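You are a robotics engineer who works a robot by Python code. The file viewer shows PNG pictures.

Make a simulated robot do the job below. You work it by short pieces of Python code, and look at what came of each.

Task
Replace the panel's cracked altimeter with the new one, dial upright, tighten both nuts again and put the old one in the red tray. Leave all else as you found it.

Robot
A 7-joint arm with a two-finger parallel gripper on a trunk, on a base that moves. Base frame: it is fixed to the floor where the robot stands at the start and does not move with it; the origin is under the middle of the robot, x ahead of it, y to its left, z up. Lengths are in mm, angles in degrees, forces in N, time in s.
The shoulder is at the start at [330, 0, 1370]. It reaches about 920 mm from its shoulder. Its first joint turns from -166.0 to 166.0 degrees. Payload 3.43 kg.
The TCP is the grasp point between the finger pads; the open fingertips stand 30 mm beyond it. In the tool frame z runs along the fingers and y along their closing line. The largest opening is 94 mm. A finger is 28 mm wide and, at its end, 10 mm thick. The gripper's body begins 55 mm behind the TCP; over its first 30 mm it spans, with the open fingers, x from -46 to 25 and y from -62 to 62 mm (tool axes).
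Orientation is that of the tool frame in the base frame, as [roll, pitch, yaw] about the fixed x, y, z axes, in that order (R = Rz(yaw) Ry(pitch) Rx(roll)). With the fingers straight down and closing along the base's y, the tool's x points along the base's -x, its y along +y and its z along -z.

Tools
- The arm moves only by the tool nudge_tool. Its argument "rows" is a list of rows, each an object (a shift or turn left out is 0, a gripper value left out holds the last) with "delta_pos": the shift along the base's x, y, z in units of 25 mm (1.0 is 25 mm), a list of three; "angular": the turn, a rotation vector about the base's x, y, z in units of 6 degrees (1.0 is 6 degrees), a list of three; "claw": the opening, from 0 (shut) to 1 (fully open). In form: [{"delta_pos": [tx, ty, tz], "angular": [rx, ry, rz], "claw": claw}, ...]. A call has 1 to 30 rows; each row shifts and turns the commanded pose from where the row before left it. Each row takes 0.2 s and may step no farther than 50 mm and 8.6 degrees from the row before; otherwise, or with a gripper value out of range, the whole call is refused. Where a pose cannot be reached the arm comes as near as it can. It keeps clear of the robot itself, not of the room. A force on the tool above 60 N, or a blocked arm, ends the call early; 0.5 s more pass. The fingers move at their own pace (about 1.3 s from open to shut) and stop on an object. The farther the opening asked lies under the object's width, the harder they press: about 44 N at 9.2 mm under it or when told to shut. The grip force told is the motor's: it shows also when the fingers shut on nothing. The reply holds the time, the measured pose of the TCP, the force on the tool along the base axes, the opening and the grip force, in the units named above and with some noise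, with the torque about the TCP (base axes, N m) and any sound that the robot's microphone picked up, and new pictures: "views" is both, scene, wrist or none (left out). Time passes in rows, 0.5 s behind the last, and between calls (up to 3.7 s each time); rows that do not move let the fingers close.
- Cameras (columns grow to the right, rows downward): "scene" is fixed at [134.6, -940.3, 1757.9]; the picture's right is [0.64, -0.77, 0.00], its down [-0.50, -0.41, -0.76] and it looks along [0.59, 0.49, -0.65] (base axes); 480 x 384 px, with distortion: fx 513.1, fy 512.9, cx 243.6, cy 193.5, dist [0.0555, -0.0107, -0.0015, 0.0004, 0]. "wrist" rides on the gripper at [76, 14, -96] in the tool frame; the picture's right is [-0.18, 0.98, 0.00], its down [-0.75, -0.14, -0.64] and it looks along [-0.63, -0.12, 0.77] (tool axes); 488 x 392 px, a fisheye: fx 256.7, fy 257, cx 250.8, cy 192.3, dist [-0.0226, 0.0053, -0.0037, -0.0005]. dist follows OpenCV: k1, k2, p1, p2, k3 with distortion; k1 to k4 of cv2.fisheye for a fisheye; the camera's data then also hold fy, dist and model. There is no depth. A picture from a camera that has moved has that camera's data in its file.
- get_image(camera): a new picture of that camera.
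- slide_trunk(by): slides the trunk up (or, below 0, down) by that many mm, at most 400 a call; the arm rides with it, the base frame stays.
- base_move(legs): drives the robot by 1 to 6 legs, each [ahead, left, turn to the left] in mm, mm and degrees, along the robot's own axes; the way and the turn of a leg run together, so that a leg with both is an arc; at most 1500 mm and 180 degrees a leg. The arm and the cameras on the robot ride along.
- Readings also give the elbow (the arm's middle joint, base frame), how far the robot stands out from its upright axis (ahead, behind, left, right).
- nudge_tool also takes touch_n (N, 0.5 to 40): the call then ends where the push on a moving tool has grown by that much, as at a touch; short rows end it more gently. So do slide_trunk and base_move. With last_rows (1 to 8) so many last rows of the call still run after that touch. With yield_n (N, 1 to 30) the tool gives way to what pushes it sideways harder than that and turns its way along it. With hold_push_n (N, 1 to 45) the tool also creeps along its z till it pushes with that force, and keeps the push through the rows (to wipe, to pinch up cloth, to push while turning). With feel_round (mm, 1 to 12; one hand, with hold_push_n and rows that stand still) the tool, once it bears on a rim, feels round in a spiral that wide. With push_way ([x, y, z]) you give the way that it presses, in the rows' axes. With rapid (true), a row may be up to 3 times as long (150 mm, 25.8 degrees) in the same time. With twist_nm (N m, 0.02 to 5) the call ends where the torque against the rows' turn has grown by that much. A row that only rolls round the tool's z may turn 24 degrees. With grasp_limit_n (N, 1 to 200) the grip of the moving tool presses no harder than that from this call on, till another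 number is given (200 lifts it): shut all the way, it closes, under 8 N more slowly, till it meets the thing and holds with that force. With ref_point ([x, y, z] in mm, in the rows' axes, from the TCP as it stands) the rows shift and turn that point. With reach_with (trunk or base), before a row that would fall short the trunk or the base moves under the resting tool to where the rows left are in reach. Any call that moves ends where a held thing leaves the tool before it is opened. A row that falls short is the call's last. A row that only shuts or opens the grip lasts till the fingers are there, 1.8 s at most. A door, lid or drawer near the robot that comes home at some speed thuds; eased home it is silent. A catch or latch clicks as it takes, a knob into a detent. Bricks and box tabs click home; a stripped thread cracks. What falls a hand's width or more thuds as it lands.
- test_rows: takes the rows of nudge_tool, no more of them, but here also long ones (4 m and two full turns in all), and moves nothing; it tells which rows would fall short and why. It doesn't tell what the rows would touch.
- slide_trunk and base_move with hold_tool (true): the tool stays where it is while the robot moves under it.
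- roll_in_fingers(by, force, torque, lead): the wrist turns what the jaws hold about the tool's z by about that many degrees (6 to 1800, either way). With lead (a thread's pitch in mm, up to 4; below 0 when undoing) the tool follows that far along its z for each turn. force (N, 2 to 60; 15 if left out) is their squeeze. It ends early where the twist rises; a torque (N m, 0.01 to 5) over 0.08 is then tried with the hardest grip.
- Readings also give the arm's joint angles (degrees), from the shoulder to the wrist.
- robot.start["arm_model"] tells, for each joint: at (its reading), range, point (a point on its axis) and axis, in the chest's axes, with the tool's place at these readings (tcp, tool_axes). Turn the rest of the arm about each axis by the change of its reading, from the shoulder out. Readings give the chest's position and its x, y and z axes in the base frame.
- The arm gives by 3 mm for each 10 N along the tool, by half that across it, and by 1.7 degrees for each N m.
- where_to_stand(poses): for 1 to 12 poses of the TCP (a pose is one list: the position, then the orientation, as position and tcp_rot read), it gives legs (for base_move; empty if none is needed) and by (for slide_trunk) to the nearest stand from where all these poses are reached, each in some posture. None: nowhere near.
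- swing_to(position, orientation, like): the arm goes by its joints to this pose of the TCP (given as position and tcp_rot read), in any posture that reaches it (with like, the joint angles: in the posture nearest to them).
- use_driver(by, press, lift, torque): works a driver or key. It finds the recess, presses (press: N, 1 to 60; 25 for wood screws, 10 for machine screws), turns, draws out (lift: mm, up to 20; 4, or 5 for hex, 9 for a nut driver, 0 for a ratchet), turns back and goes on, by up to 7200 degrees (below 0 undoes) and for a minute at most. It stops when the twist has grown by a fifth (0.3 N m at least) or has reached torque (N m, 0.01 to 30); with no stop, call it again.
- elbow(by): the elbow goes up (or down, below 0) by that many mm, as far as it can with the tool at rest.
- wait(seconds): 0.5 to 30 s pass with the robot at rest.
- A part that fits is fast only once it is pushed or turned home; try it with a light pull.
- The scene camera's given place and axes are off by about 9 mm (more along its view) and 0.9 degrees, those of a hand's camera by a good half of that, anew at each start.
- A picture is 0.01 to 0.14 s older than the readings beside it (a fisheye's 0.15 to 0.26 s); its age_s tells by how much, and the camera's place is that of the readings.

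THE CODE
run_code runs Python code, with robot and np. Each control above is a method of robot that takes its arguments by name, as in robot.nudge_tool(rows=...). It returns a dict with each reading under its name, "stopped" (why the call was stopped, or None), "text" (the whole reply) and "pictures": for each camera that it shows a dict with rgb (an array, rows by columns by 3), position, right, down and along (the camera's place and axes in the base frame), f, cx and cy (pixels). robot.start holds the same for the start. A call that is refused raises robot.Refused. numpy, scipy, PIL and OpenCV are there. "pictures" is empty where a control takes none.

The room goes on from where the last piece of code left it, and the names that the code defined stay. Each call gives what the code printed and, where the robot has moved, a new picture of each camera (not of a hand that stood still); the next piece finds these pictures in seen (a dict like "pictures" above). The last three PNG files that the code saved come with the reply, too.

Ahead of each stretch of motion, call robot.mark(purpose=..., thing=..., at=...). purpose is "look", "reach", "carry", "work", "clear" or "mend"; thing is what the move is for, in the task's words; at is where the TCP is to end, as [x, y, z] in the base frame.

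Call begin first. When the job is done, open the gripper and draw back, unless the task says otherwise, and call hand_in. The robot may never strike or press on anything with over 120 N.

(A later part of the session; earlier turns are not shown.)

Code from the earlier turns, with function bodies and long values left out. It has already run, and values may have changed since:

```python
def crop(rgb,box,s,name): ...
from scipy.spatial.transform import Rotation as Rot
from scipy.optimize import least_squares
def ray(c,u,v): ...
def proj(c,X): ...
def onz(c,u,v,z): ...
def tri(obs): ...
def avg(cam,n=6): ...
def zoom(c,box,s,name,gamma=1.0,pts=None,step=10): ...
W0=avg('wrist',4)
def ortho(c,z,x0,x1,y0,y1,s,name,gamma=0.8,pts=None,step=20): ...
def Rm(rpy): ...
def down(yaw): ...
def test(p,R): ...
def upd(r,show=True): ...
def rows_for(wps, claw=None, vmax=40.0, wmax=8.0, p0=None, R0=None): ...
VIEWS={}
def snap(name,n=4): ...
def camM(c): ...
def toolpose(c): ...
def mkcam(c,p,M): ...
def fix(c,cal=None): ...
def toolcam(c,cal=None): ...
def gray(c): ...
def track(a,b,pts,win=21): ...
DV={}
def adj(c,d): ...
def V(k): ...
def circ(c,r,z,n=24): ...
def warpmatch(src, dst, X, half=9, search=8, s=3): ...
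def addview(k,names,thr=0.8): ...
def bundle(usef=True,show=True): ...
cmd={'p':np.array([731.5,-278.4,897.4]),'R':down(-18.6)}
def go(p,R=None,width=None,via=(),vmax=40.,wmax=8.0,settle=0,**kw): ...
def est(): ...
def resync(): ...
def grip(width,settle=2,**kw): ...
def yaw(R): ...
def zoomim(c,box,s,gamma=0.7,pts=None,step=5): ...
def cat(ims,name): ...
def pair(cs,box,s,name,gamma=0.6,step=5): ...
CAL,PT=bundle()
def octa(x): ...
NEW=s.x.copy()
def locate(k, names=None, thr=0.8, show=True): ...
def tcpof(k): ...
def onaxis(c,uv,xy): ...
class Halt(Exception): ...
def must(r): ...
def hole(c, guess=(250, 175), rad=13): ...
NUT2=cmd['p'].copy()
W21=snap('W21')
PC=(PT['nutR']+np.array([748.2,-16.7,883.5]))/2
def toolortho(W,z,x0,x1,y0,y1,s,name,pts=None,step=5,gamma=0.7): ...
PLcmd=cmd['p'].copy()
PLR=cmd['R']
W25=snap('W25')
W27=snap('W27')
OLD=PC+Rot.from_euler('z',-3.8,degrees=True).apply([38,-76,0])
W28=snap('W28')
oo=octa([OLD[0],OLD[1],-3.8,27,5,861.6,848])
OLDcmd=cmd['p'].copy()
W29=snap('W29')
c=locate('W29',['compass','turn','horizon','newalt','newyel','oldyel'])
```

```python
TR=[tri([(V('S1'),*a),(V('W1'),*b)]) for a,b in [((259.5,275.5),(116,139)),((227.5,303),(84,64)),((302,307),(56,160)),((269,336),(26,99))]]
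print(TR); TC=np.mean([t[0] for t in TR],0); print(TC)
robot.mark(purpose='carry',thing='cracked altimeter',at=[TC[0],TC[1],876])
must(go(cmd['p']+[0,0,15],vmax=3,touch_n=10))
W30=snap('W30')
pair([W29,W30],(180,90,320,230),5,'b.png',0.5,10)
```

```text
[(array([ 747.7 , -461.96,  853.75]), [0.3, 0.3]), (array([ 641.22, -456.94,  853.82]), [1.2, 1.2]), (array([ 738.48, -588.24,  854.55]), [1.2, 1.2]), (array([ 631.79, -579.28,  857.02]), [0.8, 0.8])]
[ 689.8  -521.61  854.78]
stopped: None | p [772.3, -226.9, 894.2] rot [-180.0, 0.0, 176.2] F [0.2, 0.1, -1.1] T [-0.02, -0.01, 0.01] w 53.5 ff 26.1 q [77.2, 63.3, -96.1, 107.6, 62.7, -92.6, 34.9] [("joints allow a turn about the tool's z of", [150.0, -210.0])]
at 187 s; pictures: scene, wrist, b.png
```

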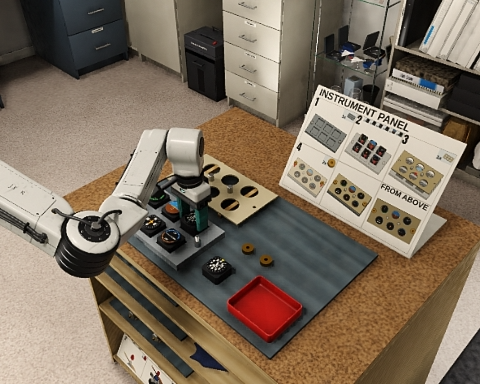

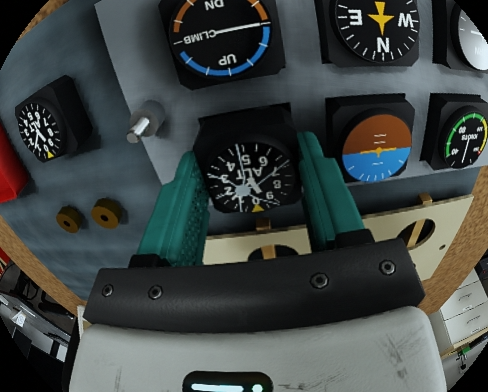

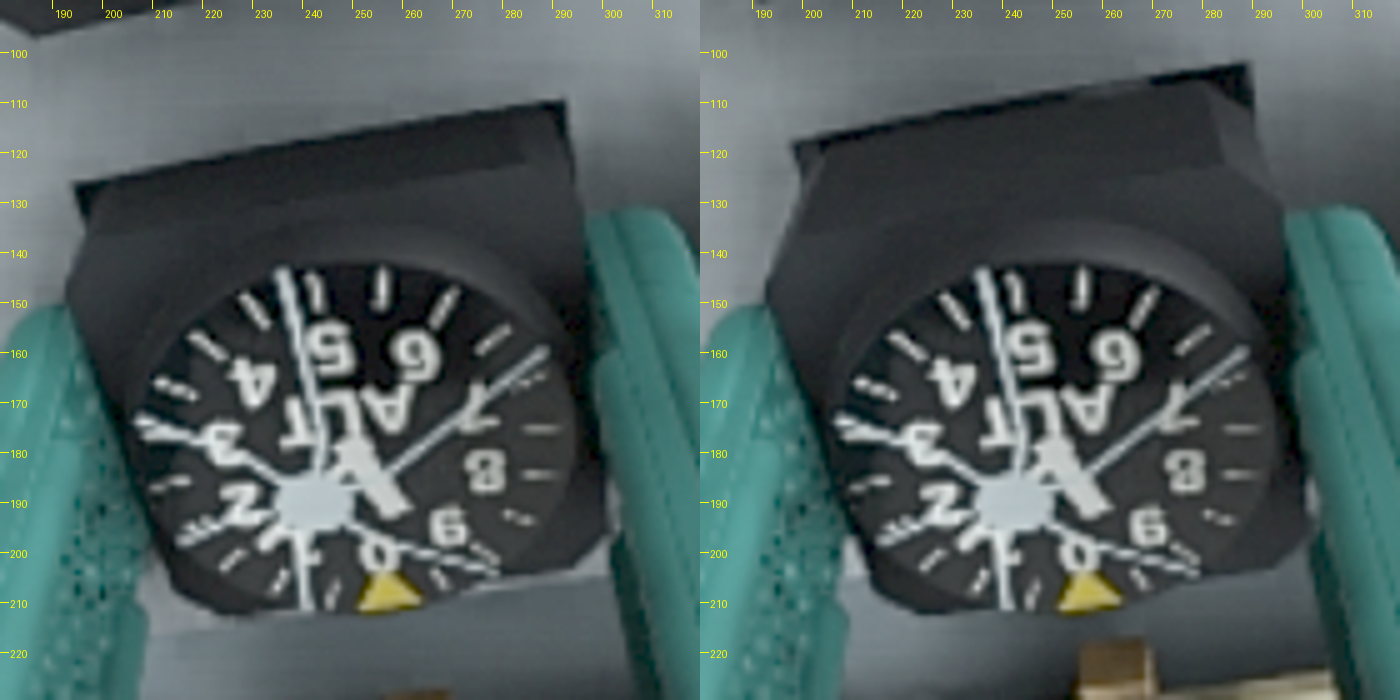

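```python
must(go([690,-521.5,884],via=[(cmd['p']+[0,0,30],None),([766,-255,940],None),([697,-495,930],None),([690,-521.5,910],None)],vmax=30))
r=go([690,-521.5,868],vmax=2,touch_n=3)
W31=snap('W31')
```

```text
stopped: None | p [688.9, -520.5, 883.6] rot [-179.9, 0.2, 176.2] F [-0.9, 0.8, -0.5] T [0.02, 0.03, 0.02] w 53.5 ff 26.0 q [84.9, 70.0, -91.3, 69.2, 71.5, -81.6, -10.4] [("joints allow a turn about the tool's z of", [200.0, -160.0])]
stopped: stopped in row 5: the force on the tool changed by as much as was asked; the commanded pose now lies on the row's line, as far along as the tool got | p [689.1, -519.2, 877.7] rot [-179.9, 0.2, 176.2] F [0.2, 0.7, -2.1] T [0.0, 0.05, -0.04] w 53.5 ff 25.6 q [84.7, 69.6, -91.4, 68.9, 71.2, -81.3, -10.4] [("joints allow a turn about the tool's z of", [200.0, -160.0]), ('stopped in row 5', "the force on the tool changed by as much as was asked; the commanded pose now lies on the row's line, as far along as the tool got")]
resync [ 689.44 -519.73  877.89] [-179.94    0.2   176.21]
at 191 s; pictures: scene, wrist
```

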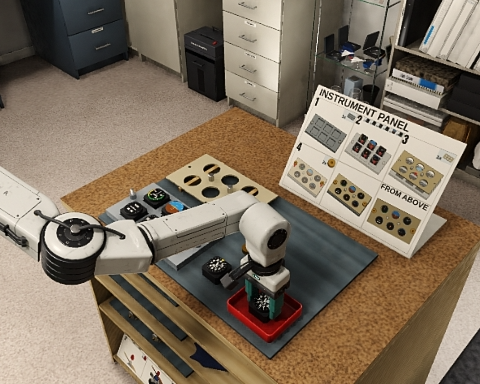

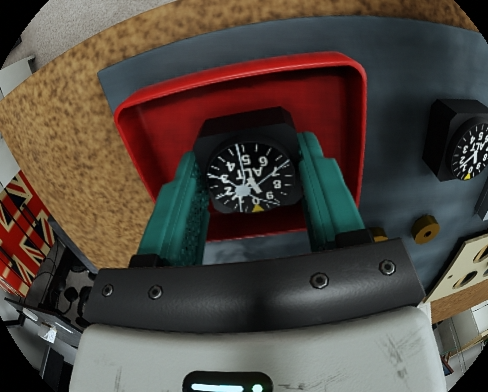

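```python
robot.mark(purpose='clear',thing='cracked altimeter',at=[689.4,-519.7,905])
must(grip(65,settle=0))
robot.mark(purpose='reach',thing='new altimeter',at=[704.7,-367.5,874])
must(go([704.5,-367.5,898],down(-3.6),via=[(cmd['p']+[0,0,22],None),([691,-505,910],None),([703,-382,910],None)],vmax=24,settle=2))
W32=snap('W32'); c=locate('W32',['compass','horizon','newalt','newyel'])
oo=octa(NEW)
ortho(c,853.6,660,750,-420,-310,8,'a.png',gamma=0.55,step=10,pts=[oo[k] for k in oo if k[0]=='t'])
zoom(W32,(330,60,488,250),6,'b.png',0.6)
```

```text
stopped: None | p [689.2, -519.3, 877.4] rot [-179.9, 0.2, 176.2] F [-0.1, -0.6, -0.3] T [0.0, 0.0, -0.03] w 65.3 ff 0.1 q [84.7, 69.5, -91.4, 68.7, 71.2, -81.3, -10.5] [('mean force', [-0.07, 0.11, -0.18]), ("joints allow a turn about the tool's z of", [200.0, -160.0])]
stopped: None | p [705.5, -367.1, 897.8] rot [-179.9, 0.2, 176.2] F [-0.3, 0.1, 0.5] T [0.02, 0.03, 0.0] w 65.3 ff 0.0 q [91.0, 65.7, -95.3, 101.7, 65.0, -89.9, 15.6] [('mean force', [-0.06, -0.19, -0.09]), ("joints allow a turn about the tool's z of", [170.0, -190.0])]
W32 2 pts [-0.05 -0.44  0.44 -0.01 -0.    0.  ] res 0.08923216997035867 tcp [ 704.46 -368.1   898.5 ]
at 195 s; pictures: scene, wrist, a.png, b.png
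```

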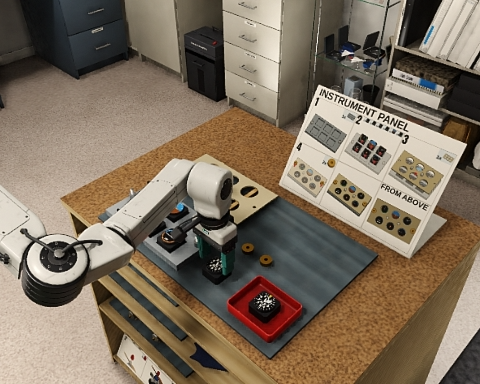

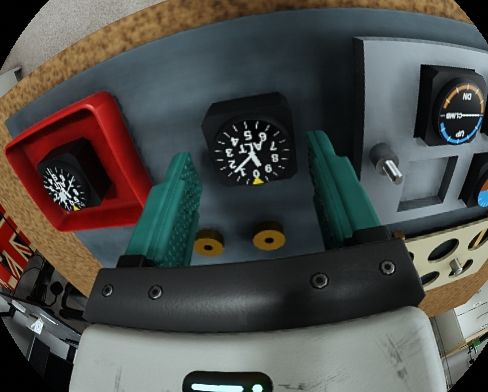

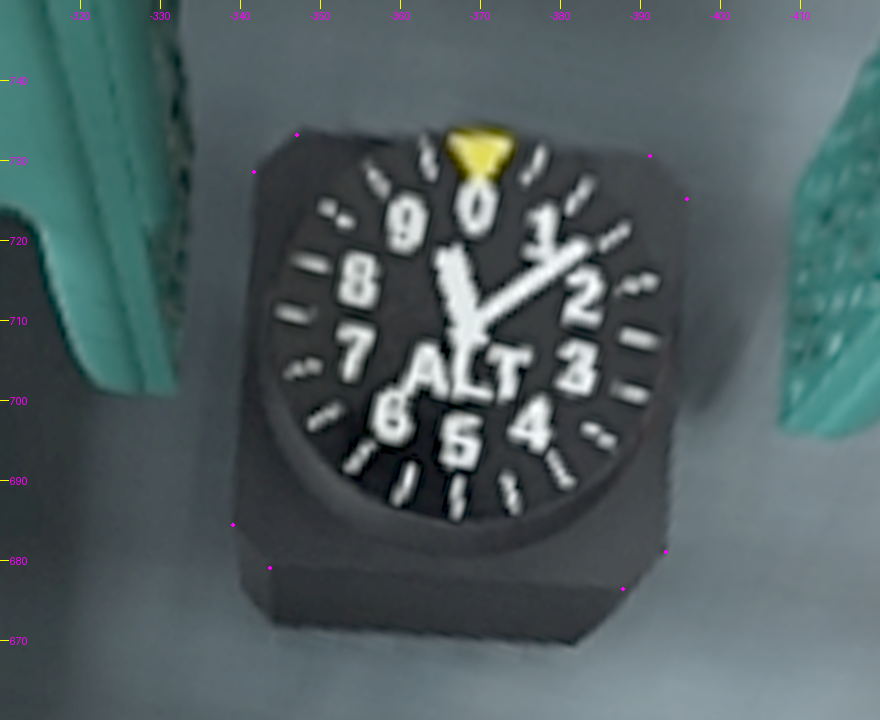

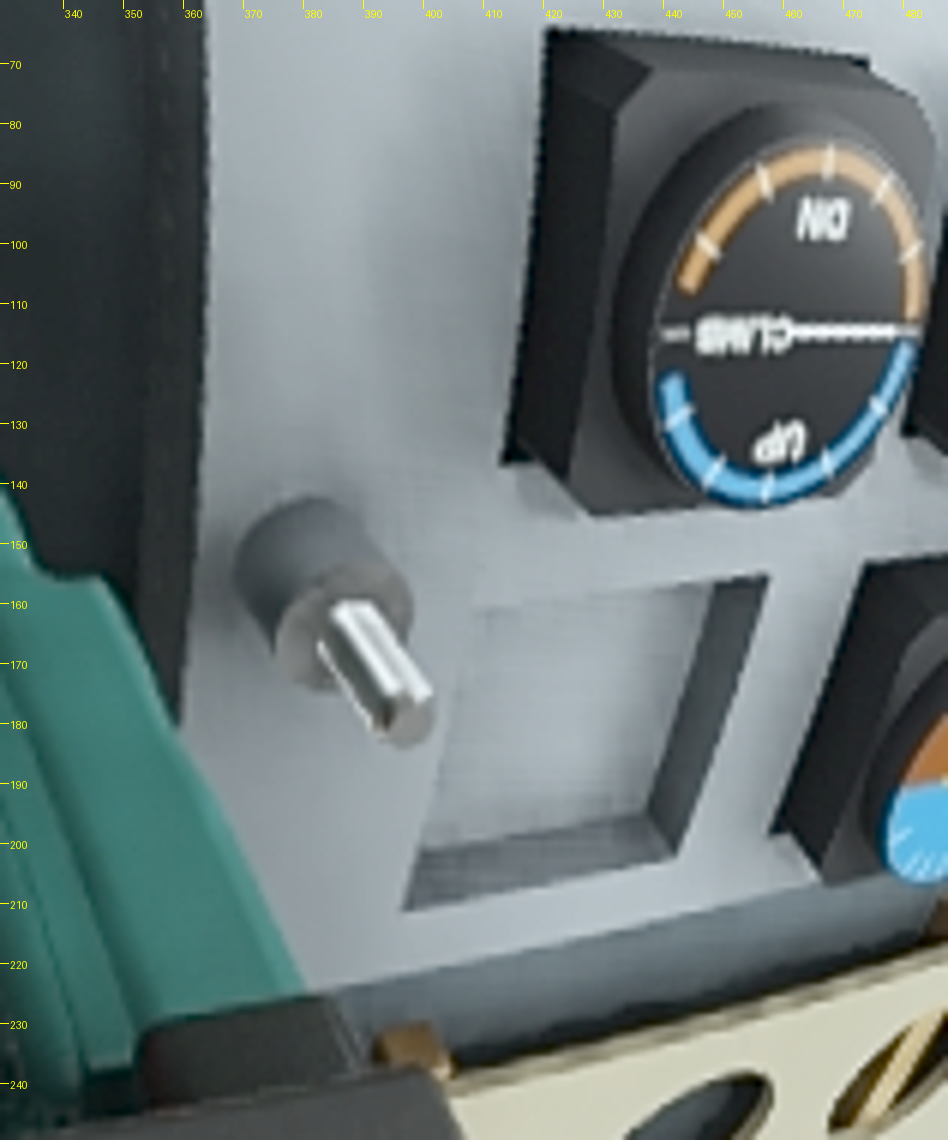

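```python
must(go(cmd['p']+[0,0.4,-24.5],down(-3.5),vmax=9))
must(grip(0,settle=3,grasp_limit_n=30))
W33=snap('W33'); c=locate('W33',['compass','horizon','newalt','newyel'])
pair([W30,W33],(180,90,320,230),5,'b.png',0.5,10)
ctr=np.array([(256.7,208),(276.5,184),(262.3,160.5),(222,165)],float); print(track(W30,W33,ctr,13)-ctr)
```

```text
stopped: None | p [706.1, -367.0, 872.2] rot [-180.0, 0.1, 176.8] F [-0.1, 0.3, -0.4] T [-0.01, 0.02, 0.03] w 65.3 ff 0.0 q [90.7, 63.8, -96.9, 99.3, 63.0, -87.9, 14.0] [("joints allow a turn about the tool's z of", [190.0, -190.0])]
stopped: None | p [705.6, -366.8, 874.0] rot [-180.0, 0.1, 176.8] F [-0.6, 0.2, 0.9] T [0.01, 0.01, 0.02] w 53.3 ff 29.2 q [90.6, 63.8, -96.8, 99.3, 63.1, -87.9, 13.9] [('mean force', [-0.37, 0.19, 0.74]), ("joints allow a turn about the tool's z of", [190.0, -190.0])]
W33 2 pts [-0.3   0.37 -0.08  0.    0.   -0.  ] res 0.06300152601883724 tcp [ 704.02 -367.39  874.03]
[[-0.32 -0.43]
 [-0.14 -0.9 ]
 [-0.16 -0.92]
 [-0.65 -1.11]]
at 198 s; pictures: scene, wrist, b.png
```

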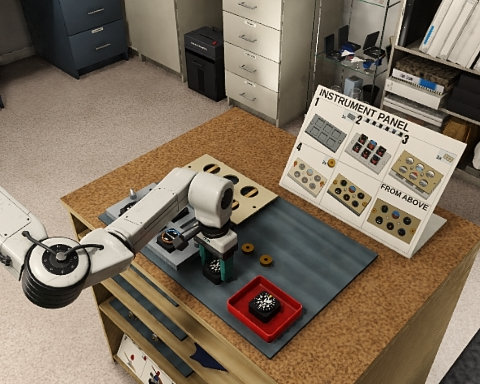

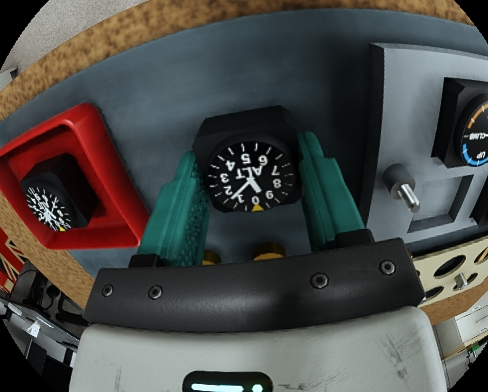

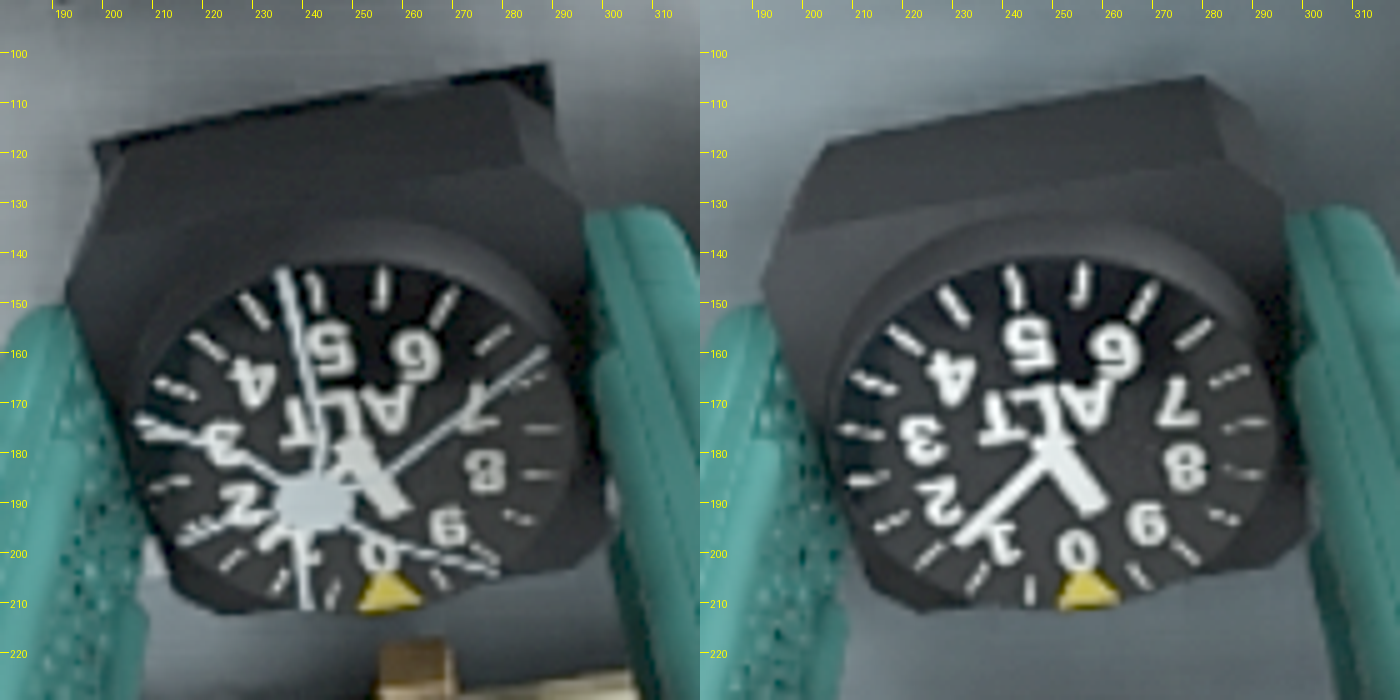

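```python
def relpose(k,ref,feats,half=7,thr=0.8,sig=(1.5,0.15),show=True,search=5):
    DV.pop(k,None); c=fix(VIEWS[k])
    for it in range(2):
        P=[];U=[]
        for f in feats:
            X=onz(V(ref),f[0],f[1],f[2]); uv,sc=warpmatch(V(ref),V(k),X,half=f[3] if len(f)>3 else half,search=search,s=4)
            if sc>thr: P.append(X);U.append(uv)
        s=least_squares(lambda d:np.concatenate([((proj(adj(c,d),P)-U)/0.2).ravel(),d[:3]/sig[0],d[3:]/sig[1]]),np.zeros(6),loss='soft_l1',f_scale=2)
        DV[k]=s.x
    if show: print(k,len(P),'of',len(feats),s.x,'res',np.round(np.linalg.norm(s.fun[:-6].reshape(-1,2),axis=1)*.2,2),'\n  tcp',tcpof(k),rotof(k).as_euler('xyz',degrees=True),'ref',tcpof(ref),rotof(ref).as_euler('xyz',degrees=True))
    return tcpof(k)
def rotof(k): return Rot.from_matrix(camM(V(k))@camM(toolcam(W0)).T)
PF=[(225,55,869.1),(190,36,869.1),(262,26,869.1),(365,20,869.1),(395,20,869.1),(393,47,869.1),(416,27,869.1),(387,162,869.1),(332,105,848.3,4),(289,81,848.3,4),(328,70,848.3,4),(467,150,869.1)]
relpose('W30','W29',PF)
robot.mark(purpose='carry',thing='new altimeter',at=[772,-227,882])
must(go([OLDcmd[0]+0.3,OLDcmd[1],896],down(-3.8),via=[(cmd['p']+[0,0,35],None),([714,-348,940],None),([768,-236,940],None),([OLDcmd[0]+0.3,OLDcmd[1],920],None)],vmax=22,settle=2))
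W34=snap('W34'); relpose('W34','W29',PF)
print(track(W30,W34,ctr,13)-ctr)
pair([W30,W34],(180,90,320,230),5,'b.png',0.5,10)
```

```text
W30 12 of 12 [-0.7  -0.54 -0.84 -0.12 -0.03  0.05] res [0.09 0.1  0.02 0.03 0.02 0.02 0.07 0.24 0.27 6.26 0.18 0.04] 
  tcp [ 771.49 -227.01  894.61] [-179.97    0.02  176.29] ref [ 771.66 -227.29  881.76] [179.93  -0.06 176.26]
stopped: None | p [772.6, -228.2, 896.4] rot [180.0, 0.0, 176.2] F [0.4, -0.8, -2.0] T [0.03, -0.01, 0.0] w 53.3 ff 28.8 q [77.2, 62.9, -95.8, 107.4, 62.5, -92.9, 34.7] [('mean force', [0.08, 0.02, -1.4]), ("joints allow a turn about the tool's z of", [150.0, -210.0])]
W34 12 of 12 [ 0.08 -1.18 -0.56 -0.02 -0.06 -0.  ] res [0.06 0.04 0.06 0.02 0.03 0.   0.04 0.18 0.31 0.47 0.11 0.07] 
  tcp [ 772.6  -228.19  896.16] [-179.94   -0.    176.21] ref [ 771.66 -227.29  881.76] [179.93  -0.06 176.26]
[[-0.33 -0.5 ]
 [-0.13 -0.87]
 [-0.13 -0.92]
 [-0.4  -1.02]]
at 201 s; pictures: scene, wrist, b.png
```

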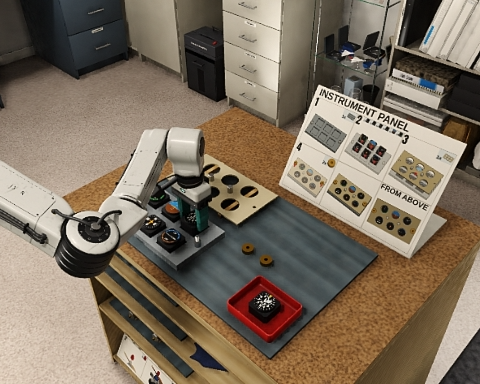

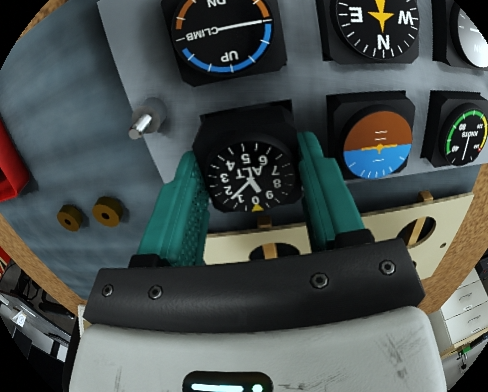

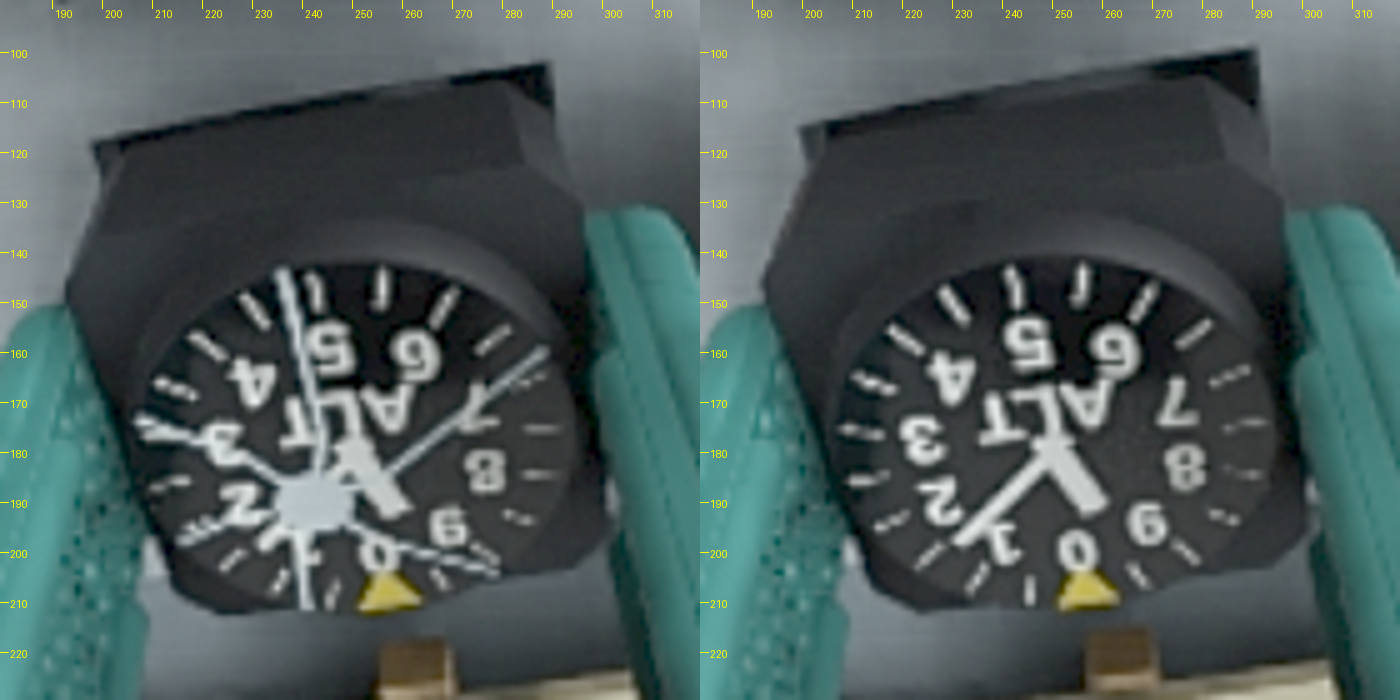

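```python
p=cmd['p']+[-0.65,1.2,-1.0]
r=go(p+[0,0,-18],via=[(p,None)],vmax=1.5,touch_n=4)
W35=snap('W35'); relpose('W35','W29',PF)
print(track(W30,W35,ctr,13)-ctr)
pair([W29,W35],(180,90,320,230),5,'b.png',0.5,10)
```

```text
stopped: stopped in row 13: the force on the tool changed by as much as was asked; the commanded pose now lies on the row's line, as far along as the tool got | p [772.3, -226.4, 882.1] rot [180.0, 0.0, 176.2] F [-0.7, 0.8, -1.0] T [0.01, 0.01, 0.02] w 53.3 ff 29.1 q [77.2, 61.7, -96.8, 106.2, 61.1, -91.9, 34.1] [("joints allow a turn about the tool's z of", [160.0, -210.0]), ('stopped in row 13', "the force on the tool changed by as much as was asked; the commanded pose now lies on the row's line, as far along as the tool got")]
resync [ 771.85 -226.83  881.72] [180.    -0.1  176.18]
W35 12 of 12 [ 0.15 -0.46 -0.07  0.05 -0.09  0.04] res [0.04 0.05 0.03 0.03 0.04 0.07 0.05 0.1  0.09 0.1  0.18 0.07] 
  tcp [ 771.71 -227.56  881.38] [179.94  -0.1  176.21] ref [ 771.66 -227.29  881.76] [179.93  -0.06 176.26]
[[-0.32 -0.49]
 [-0.13 -0.88]
 [-0.14 -0.92]
 [-0.43 -1.03]]
at 204 s; pictures: scene, wrist, b.png
```

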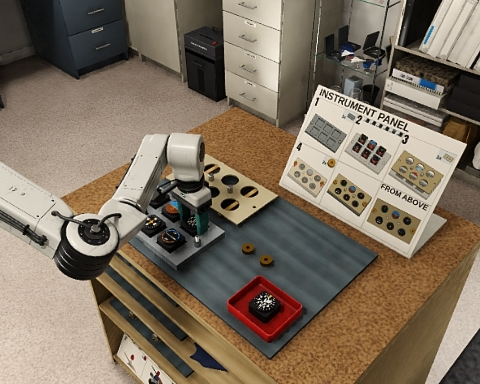

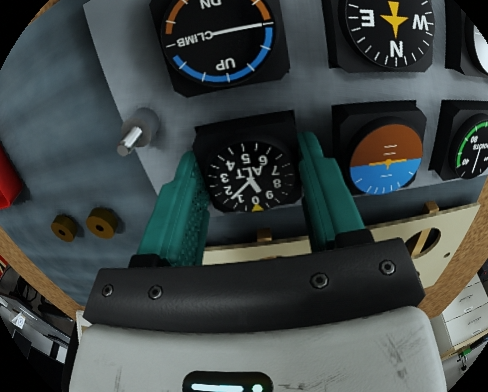

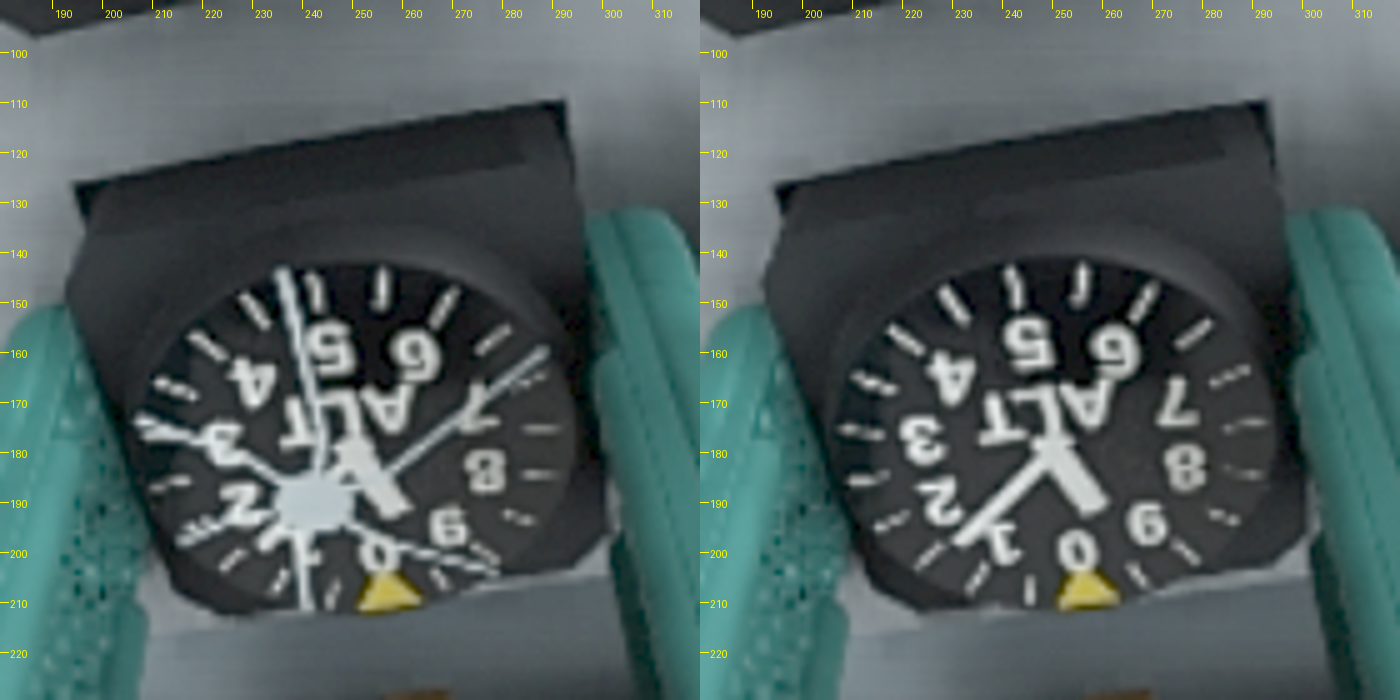

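```python
robot.mark(purpose='clear',thing='new altimeter',at=[771.8,-226.8,905])
must(grip(62,settle=0))
p=cmd['p'].copy(); R=cmd['R']
robot.mark(purpose='reach',thing='face plate posts',at=[942,-163.5,877.5])
tgt=np.array([941.8,-163.3,897])
rows=rows_for([(p+[0,0,24],None),(p+[15,5,40],None),([925,-169,915],down(-3.8)),(tgt,None)],None,24,8,p,R)
for r_ in rows[2:]: r_['claw']=1.0
must(upd(robot.nudge_tool(rows=rows+[{'delta_pos':[0,0,0]}]*2))); cmd['p']=tgt; cmd['R']=down(-3.8)
W36=snap('W36')
zp=tcpof('W27')[2]-32.4
# plate features: window rims, stud holes, corners
PLF=[(82.2,191.3,zp,7),(442,137.4,zp,7),(468,25,zp,5),(25,106,zp,5),(238,99,zp,29),(261,206,zp,28)]
relpose('W36','W27',PLF,thr=0.7)
toolortho(W36,tcpof('W36')[2]-zp-19.6,-20,20,-60,60,11,'a.png',pts=np.vstack([circ([0,38],8,0),circ([0,-38],8,0)]))
```

```text
stopped: None | p [772.5, -226.5, 881.8] rot [180.0, 0.0, 176.2] F [-0.5, 0.0, 0.3] T [0.01, -0.03, 0.01] w 62.3 ff 0.0 q [77.1, 61.7, -96.8, 106.1, 61.0, -91.8, 34.0] [('mean force', [-0.37, -0.1, -0.2]), ("joints allow a turn about the tool's z of", [160.0, -210.0])]
stopped: None | p [941.3, -162.9, 896.1] rot [180.0, 0.0, 176.2] F [0.8, -0.3, -0.3] T [-0.01, -0.01, 0.01] w 94.2 ff 0.0 q [44.2, 68.1, -86.0, 69.6, 68.1, -86.0, 29.2] [('mean force', [0.43, -0.36, -0.41]), ("joints allow a turn about the tool's z of", [150.0, -200.0])]
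W36 6 of 6 [-0.21 -0.67  1.2  -0.12  0.08  0.04] res [0.02 0.13 0.03 0.11 0.09 0.1 ] 
  tcp [ 941.3  -163.91  897.72] [179.96  -0.06 176.14] ref [ 941.86 -163.83  878.01] [179.97   0.02 176.23]
at 207 s; pictures: scene, wrist, a.png
```

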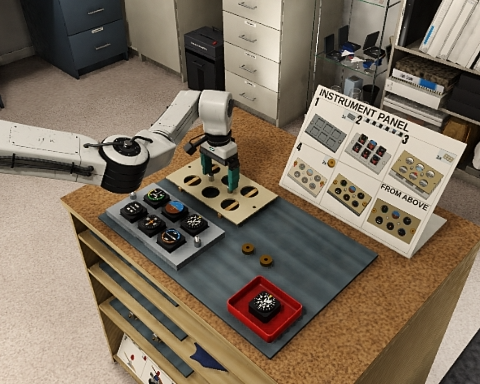

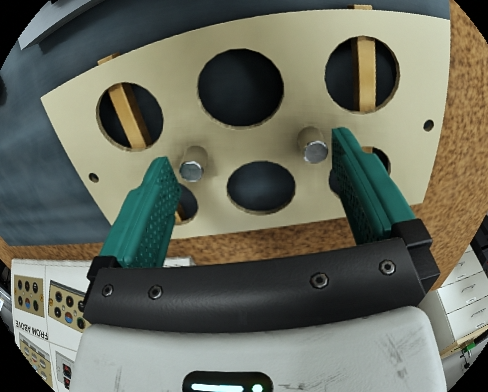

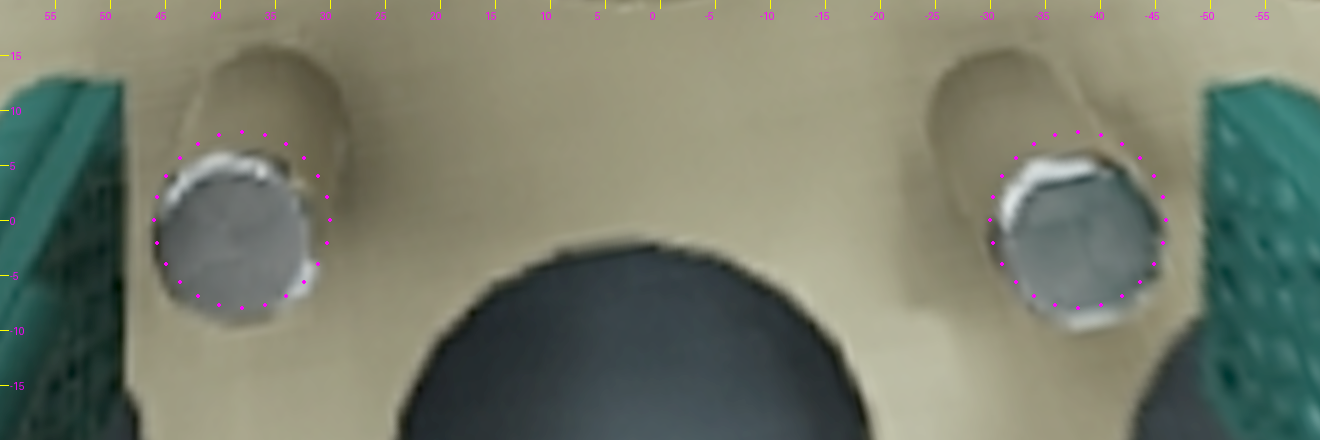

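```python
must(go(cmd['p']+[0.9,0,-19.6],vmax=4,touch_n=4))
must(grip(0,settle=4,grasp_limit_n=200))
W37=snap('W37')
pp=np.array([(82.2,191.3),(442,137.4),(468,25),(25,106)],float); print(track(W25,W37,pp,15)-pp)
```

```text
stopped: None | p [942.4, -162.5, 878.9] rot [180.0, 0.0, 176.2] F [0.4, -0.5, 0.5] T [-0.02, 0.02, -0.02] w 94.2 ff 0.1 q [43.4, 66.7, -86.4, 67.5, 67.1, -84.4, 28.3] [("joints allow a turn about the tool's z of", [160.0, -200.0])]
stopped: None | p [942.8, -162.6, 876.4] rot [180.0, 0.0, 176.2] F [-0.2, 0.2, 1.5] T [0.01, -0.02, -0.02] w 90.7 ff 44.0 q [43.2, 66.7, -86.3, 67.1, 67.1, -84.3, 28.1] [('mean force', [-0.6, -0.04, 0.82]), ("joints allow a turn about the tool's z of", [160.0, -200.0])]
[[-0.25 -0.51]
 [-0.04 -1.53]
 [-0.53 -0.73]
 [-0.63 -0.73]]
at 211 s; pictures: scene, wrist
```

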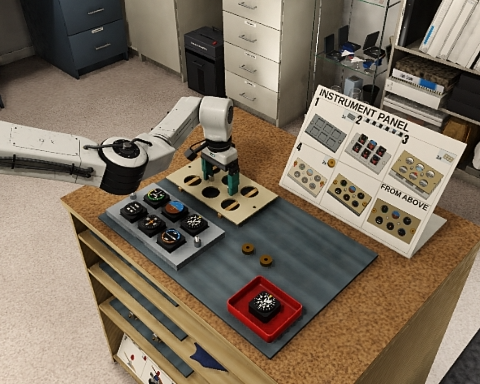

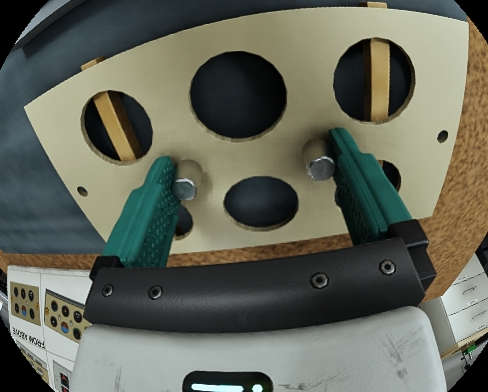

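```python
robot.mark(purpose='carry',thing='face plate',at=[739.3,-147.7,899.5])
must(go([PLcmd[0]+0.4,PLcmd[1],921.5],PLR,via=[(cmd['p']+[0,0,25],None),([915,-161.5,934],None),([752,-148.6,934],None)],vmax=22,settle=3))
W38=snap('W38')
DF=[(238,102,869.1,7),(242,126,869.1,5),(212,108,869.1,5),(264,98,869.1,5),(376,87,869.1,8),(377,104,869.1,6),(122,148,869.1,5),(122,128,869.1,6),(20,183,861.1,8),(261,224,869.1,5)]
relpose('W38','W24',DF)
def platepose(k,show=True):
    # plate pose in tool frame, from its holes and corners
    c=VIEWS[k]; ct=toolcam(c); ref=toolcam(W27); P=[];U=[]
    for f in PLF:
        X=onz(ref,f[0],f[1],32.4); uv,sc=warpmatch(ref,ct,X,half=f[3],search=4,s=4)
        print(f[:2],uv,round(float(sc),2))
platepose('W25');platepose('W38')
print(track(W25,W38,pp,15)-pp)
zoom(W38,(0,0,488,270),3,'a.png',0.6,step=20)
```

```text
stopped: None | p [741.9, -146.8, 921.7] rot [180.0, 0.0, 176.2] F [-0.7, 0.3, -2.3] T [0.01, -0.01, -0.03] w 90.7 ff 44.1 q [77.2, 61.3, -97.3, 122.0, 61.8, -99.2, 48.2] [('mean force', [-0.18, 0.14, -2.16]), ("joints allow a turn about the tool's z of", [130.0, -230.0])]
W38 8 of 10 [-1.3  -0.11  0.26  0.15 -0.02 -0.07] res [0.05 0.07 0.18 0.06 0.11 0.05 0.37 3.24] 
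  tcp [ 740.15 -147.93  921.04] [179.88  -0.14 176.06] ref [ 738.95 -147.63  899.29] [179.96  -0.22 176.2 ]
(82.2, 191.3) [ 82.34 190.88] 0.99
(442, 137.4) [441.82 137.04] 0.92
(468, 25) [467.77  24.91] 0.91
(25, 106) [ 25.31 105.63] 0.98
(238, 99) [237.84  98.79] 0.87
(261, 206) [260.96 205.33] 0.9
(82.2, 191.3) [ 82.   190.41] 0.98
(442, 137.4) [442.03 135.6 ] 0.94
(468, 25) [467.11  23.25] 0.89
(25, 106) [ 25.   105.08] 0.99
(238, 99) [237.34  97.4 ] 0.87
(261, 206) [260.84 204.36] 0.91
[[-0.42 -0.48]
 [ 0.21 -1.49]
 [-0.38 -0.85]
 [-0.54 -0.73]]
at 214 s; pictures: scene, wrist, a.png
```

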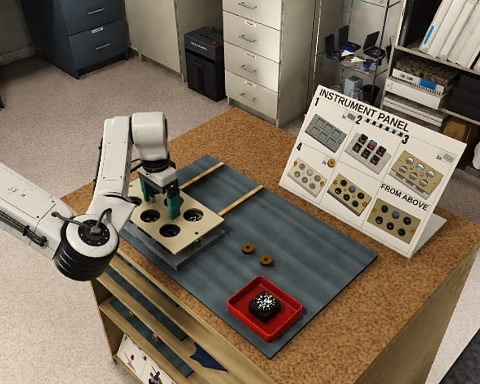

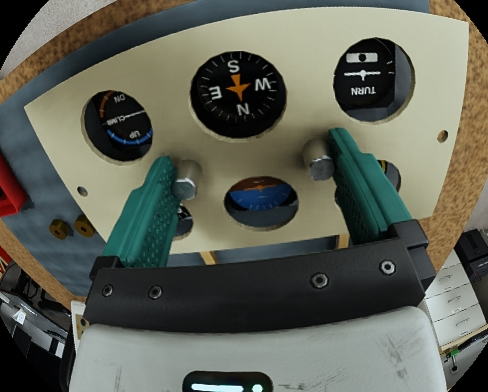

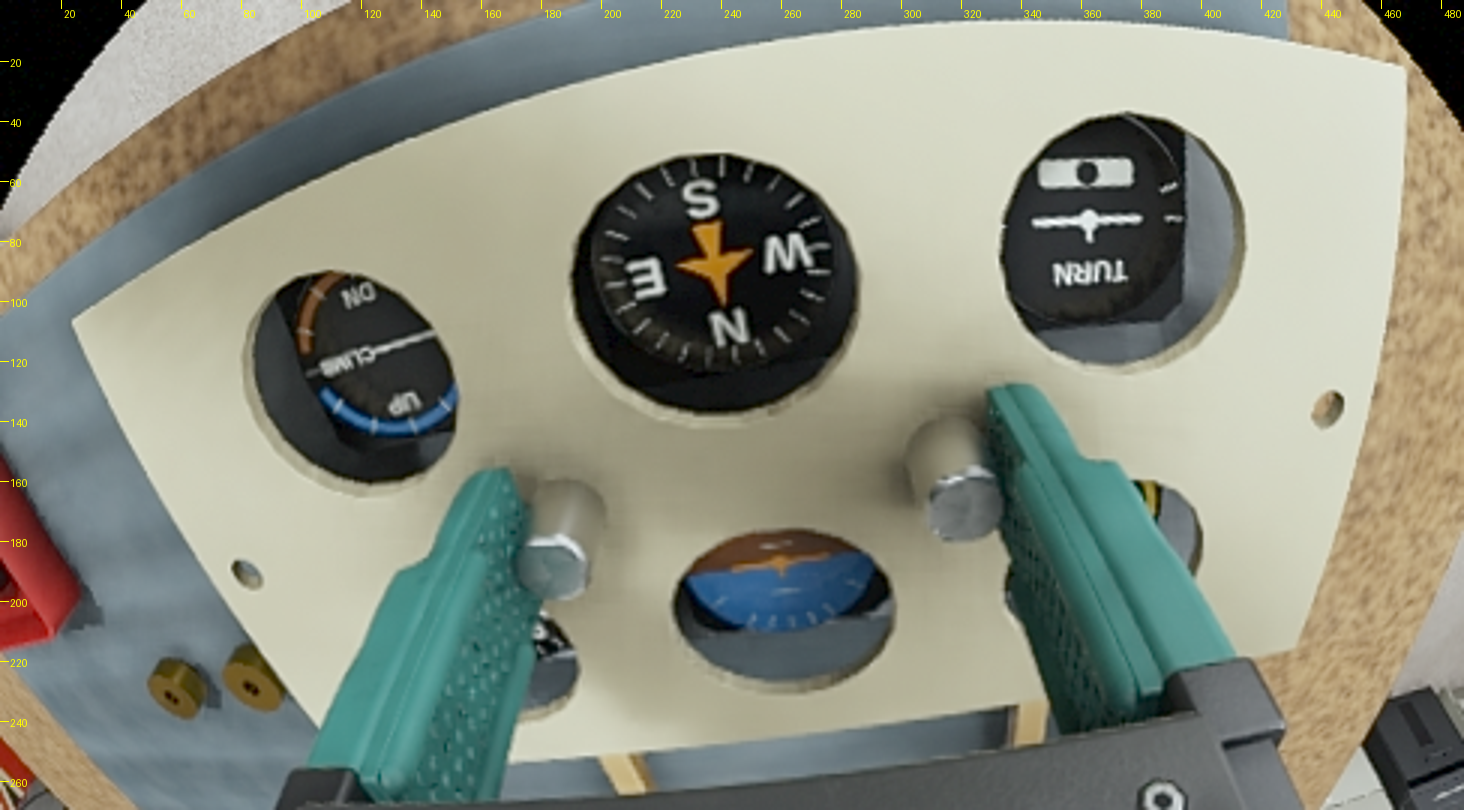

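```python
ct=toolcam(W0)
def w(k,uv,z=32.4): return tcpof(k)+rotof(k).apply(onz(ct,*uv,z))
a0,b0=w('W24',(82.34,190.88)),w('W24',(441.82,137.04))
a1,b1=w('W38',(82.0,190.41)),w('W38',(442.03,135.6))
print(a0,b0,'\n',a1,b1,'\n',a0-a1,b0-b1, np.linalg.norm(a0-b0),np.linalg.norm(a1-b1))
def ang(a,b): v=b-a; return np.degrees(np.arctan2(-v[0],v[1]))
print(ang(a0,b0),ang(a1,b1))
toolortho(W38,32.4,-15,15,116,146,20,'a.png',pts=circ(onz(ct,442.03,135.6,32.4),4.5,0),step=2)
```

```text
[ 730.53 -278.92  866.79] [748.11 -16.45 866.99] 
 [ 730.95 -279.16  888.36] [748.56 -16.75 888.91] 
 [ -0.41   0.25 -21.58] [ -0.45   0.29 -21.92] 263.05051195907157 263.00426882051386
-3.831732193524675 -3.8400163616960246
at 214 s; pictures: a.png
```

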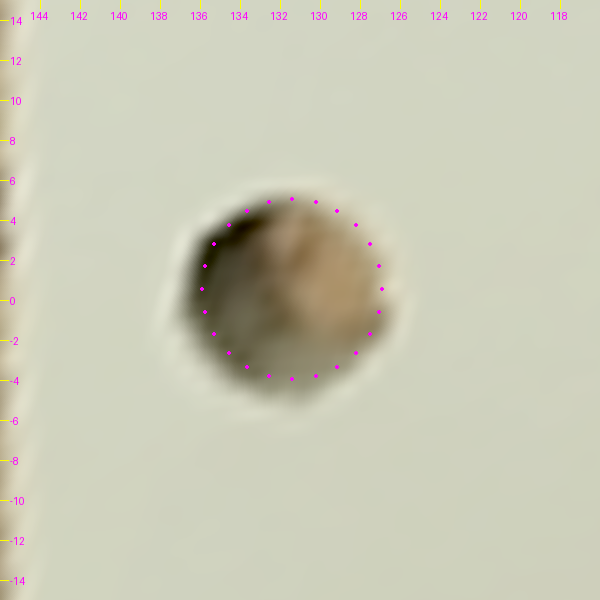

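```python
p=cmd['p']+[-0.4,0.15,-1.0]
r=go(p+[0,0,-25],via=[(p,None)],vmax=1.6,touch_n=5)
W39=snap('W39'); relpose('W39','W24',DF)
print(track(W38,W39,pp,15)[2:]-pp[2:])
zoom(W39,(0,0,488,270),3,'a.png',0.6,step=20)
```

```text
stopped: stopped in row 18: the force on the tool changed by as much as was asked; the commanded pose now lies on the row's line, as far along as the tool got | p [740.0, -147.2, 899.5] rot [180.0, 0.0, 176.2] F [0.5, -0.1, -2.0] T [0.03, 0.01, 0.0] w 90.7 ff 43.8 q [77.7, 59.7, -99.7, 120.4, 59.2, -97.5, 47.1] [("joints allow a turn about the tool's z of", [140.0, -230.0]), ('stopped in row 18', "the force on the tool changed by as much as was asked; the commanded pose now lies on the row's line, as far along as the tool got")]
resync [ 739.64 -147.49  899.91] [180.    -0.07 176.17]
W39 9 of 10 [-0.16  0.1  -1.01 -0.01  0.03 -0.07] res [0.08 0.03 0.06 0.07 0.04 0.08 0.04 0.12 0.11] 
  tcp [ 739.04 -147.81  899.27] [-179.99   -0.17  176.07] ref [ 738.95 -147.63  899.29] [179.96  -0.22 176.2 ]
[[ 0.11  0.05]
 [-0.16 -0.08]]
at 218 s; pictures: scene, wrist, a.png
```

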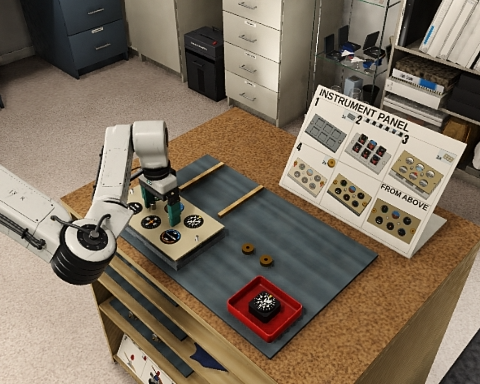

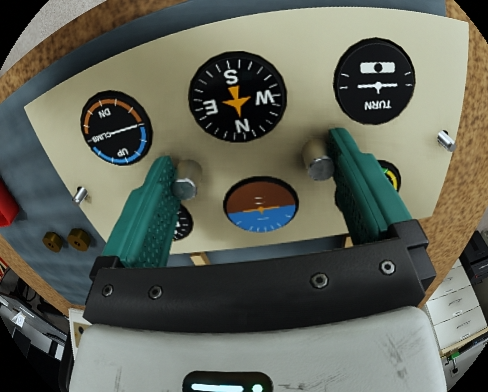

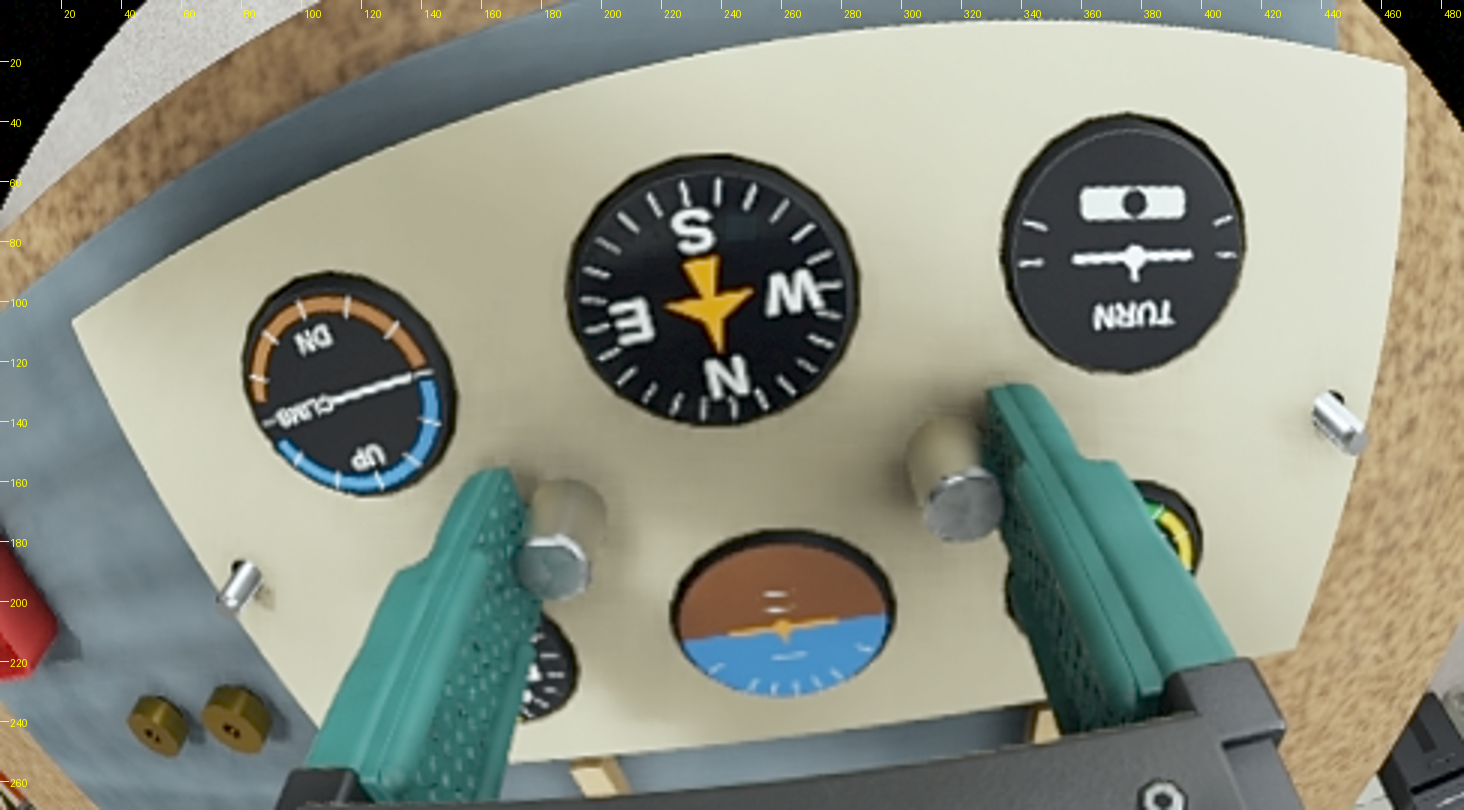

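```python
robot.mark(purpose='clear',thing='face plate',at=[739.6,-147.5,922])
must(grip(94,settle=0))
W40=snap('W40')
must(go(cmd['p']+[0,0,21],vmax=6))
robot.mark(purpose='reach',thing='left nut',at=list(map(float,NUT2)))
p=cmd['p'].copy(); R=cmd['R']; tgt=NUT2+[0,0,22]
rows=rows_for([(p+[2,-8,14],down(-1)),([801,-352,928],down(82)),(tgt,down(91.6))],None,30,8,p,R)
for r_ in rows[3:]: r_['claw']=44/94
must(upd(robot.nudge_tool(rows=rows+[{'delta_pos':[0,0,0]}]*2))); cmd['p']=tgt; cmd['R']=down(91.6)
W41=snap('W41'); c=locate('W41',['newalt','newyel']) if False else V('W41')
h=hole(W41,(250,156))[0]; h0=hole(W21)[0]; print(h,h0,tcpof('W41'),tcpof('W21'))
zt=tcpof('W21')[2]-17.5
print(onz(c,*h,zt),onz(V('W21'),*h0,zt))
pair([W21,W41],(205,115,295,205),8,'b.png')
```

```text
stopped: None | p [740.2, -147.3, 899.2] rot [180.0, 0.0, 176.2] F [-1.0, 0.1, 0.5] T [0.02, 0.02, -0.04] w 94.3 ff 0.0 q [77.7, 59.7, -99.7, 120.3, 59.1, -97.5, 47.0] [('mean force', [-0.03, -0.09, -0.1]), ("joints allow a turn about the tool's z of", [140.0, -230.0])]
stopped: None | p [739.9, -147.7, 921.7] rot [180.0, 0.0, 176.2] F [-1.3, -0.6, 0.6] T [0.0, -0.02, 0.03] w 94.3 ff 0.0 q [77.3, 60.8, -97.2, 122.0, 61.4, -99.5, 48.0] [("joints allow a turn about the tool's z of", [130.0, -230.0])]
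stopped: None | p [808.4, -375.1, 882.9] rot [179.7, 0.1, -88.2] F [0.3, 0.5, -0.2] T [-0.01, 0.04, 0.01] w 44.4 ff 0.1 q [71.5, 74.1, -99.1, 77.6, 76.3, -78.3, -83.0] [('mean force', [0.0, -0.25, -0.28]), ("joints allow a turn about the tool's z of", [290.0, -90.0])]
[251.35 152.69] [249.46 173.85] [ 807.53 -377.21  883.25] [ 806.29 -376.42  861.01]
[ 806.83 -376.96  843.51] [ 806.68 -376.52  843.51]
at 223 s; pictures: scene, wrist, b.png
```

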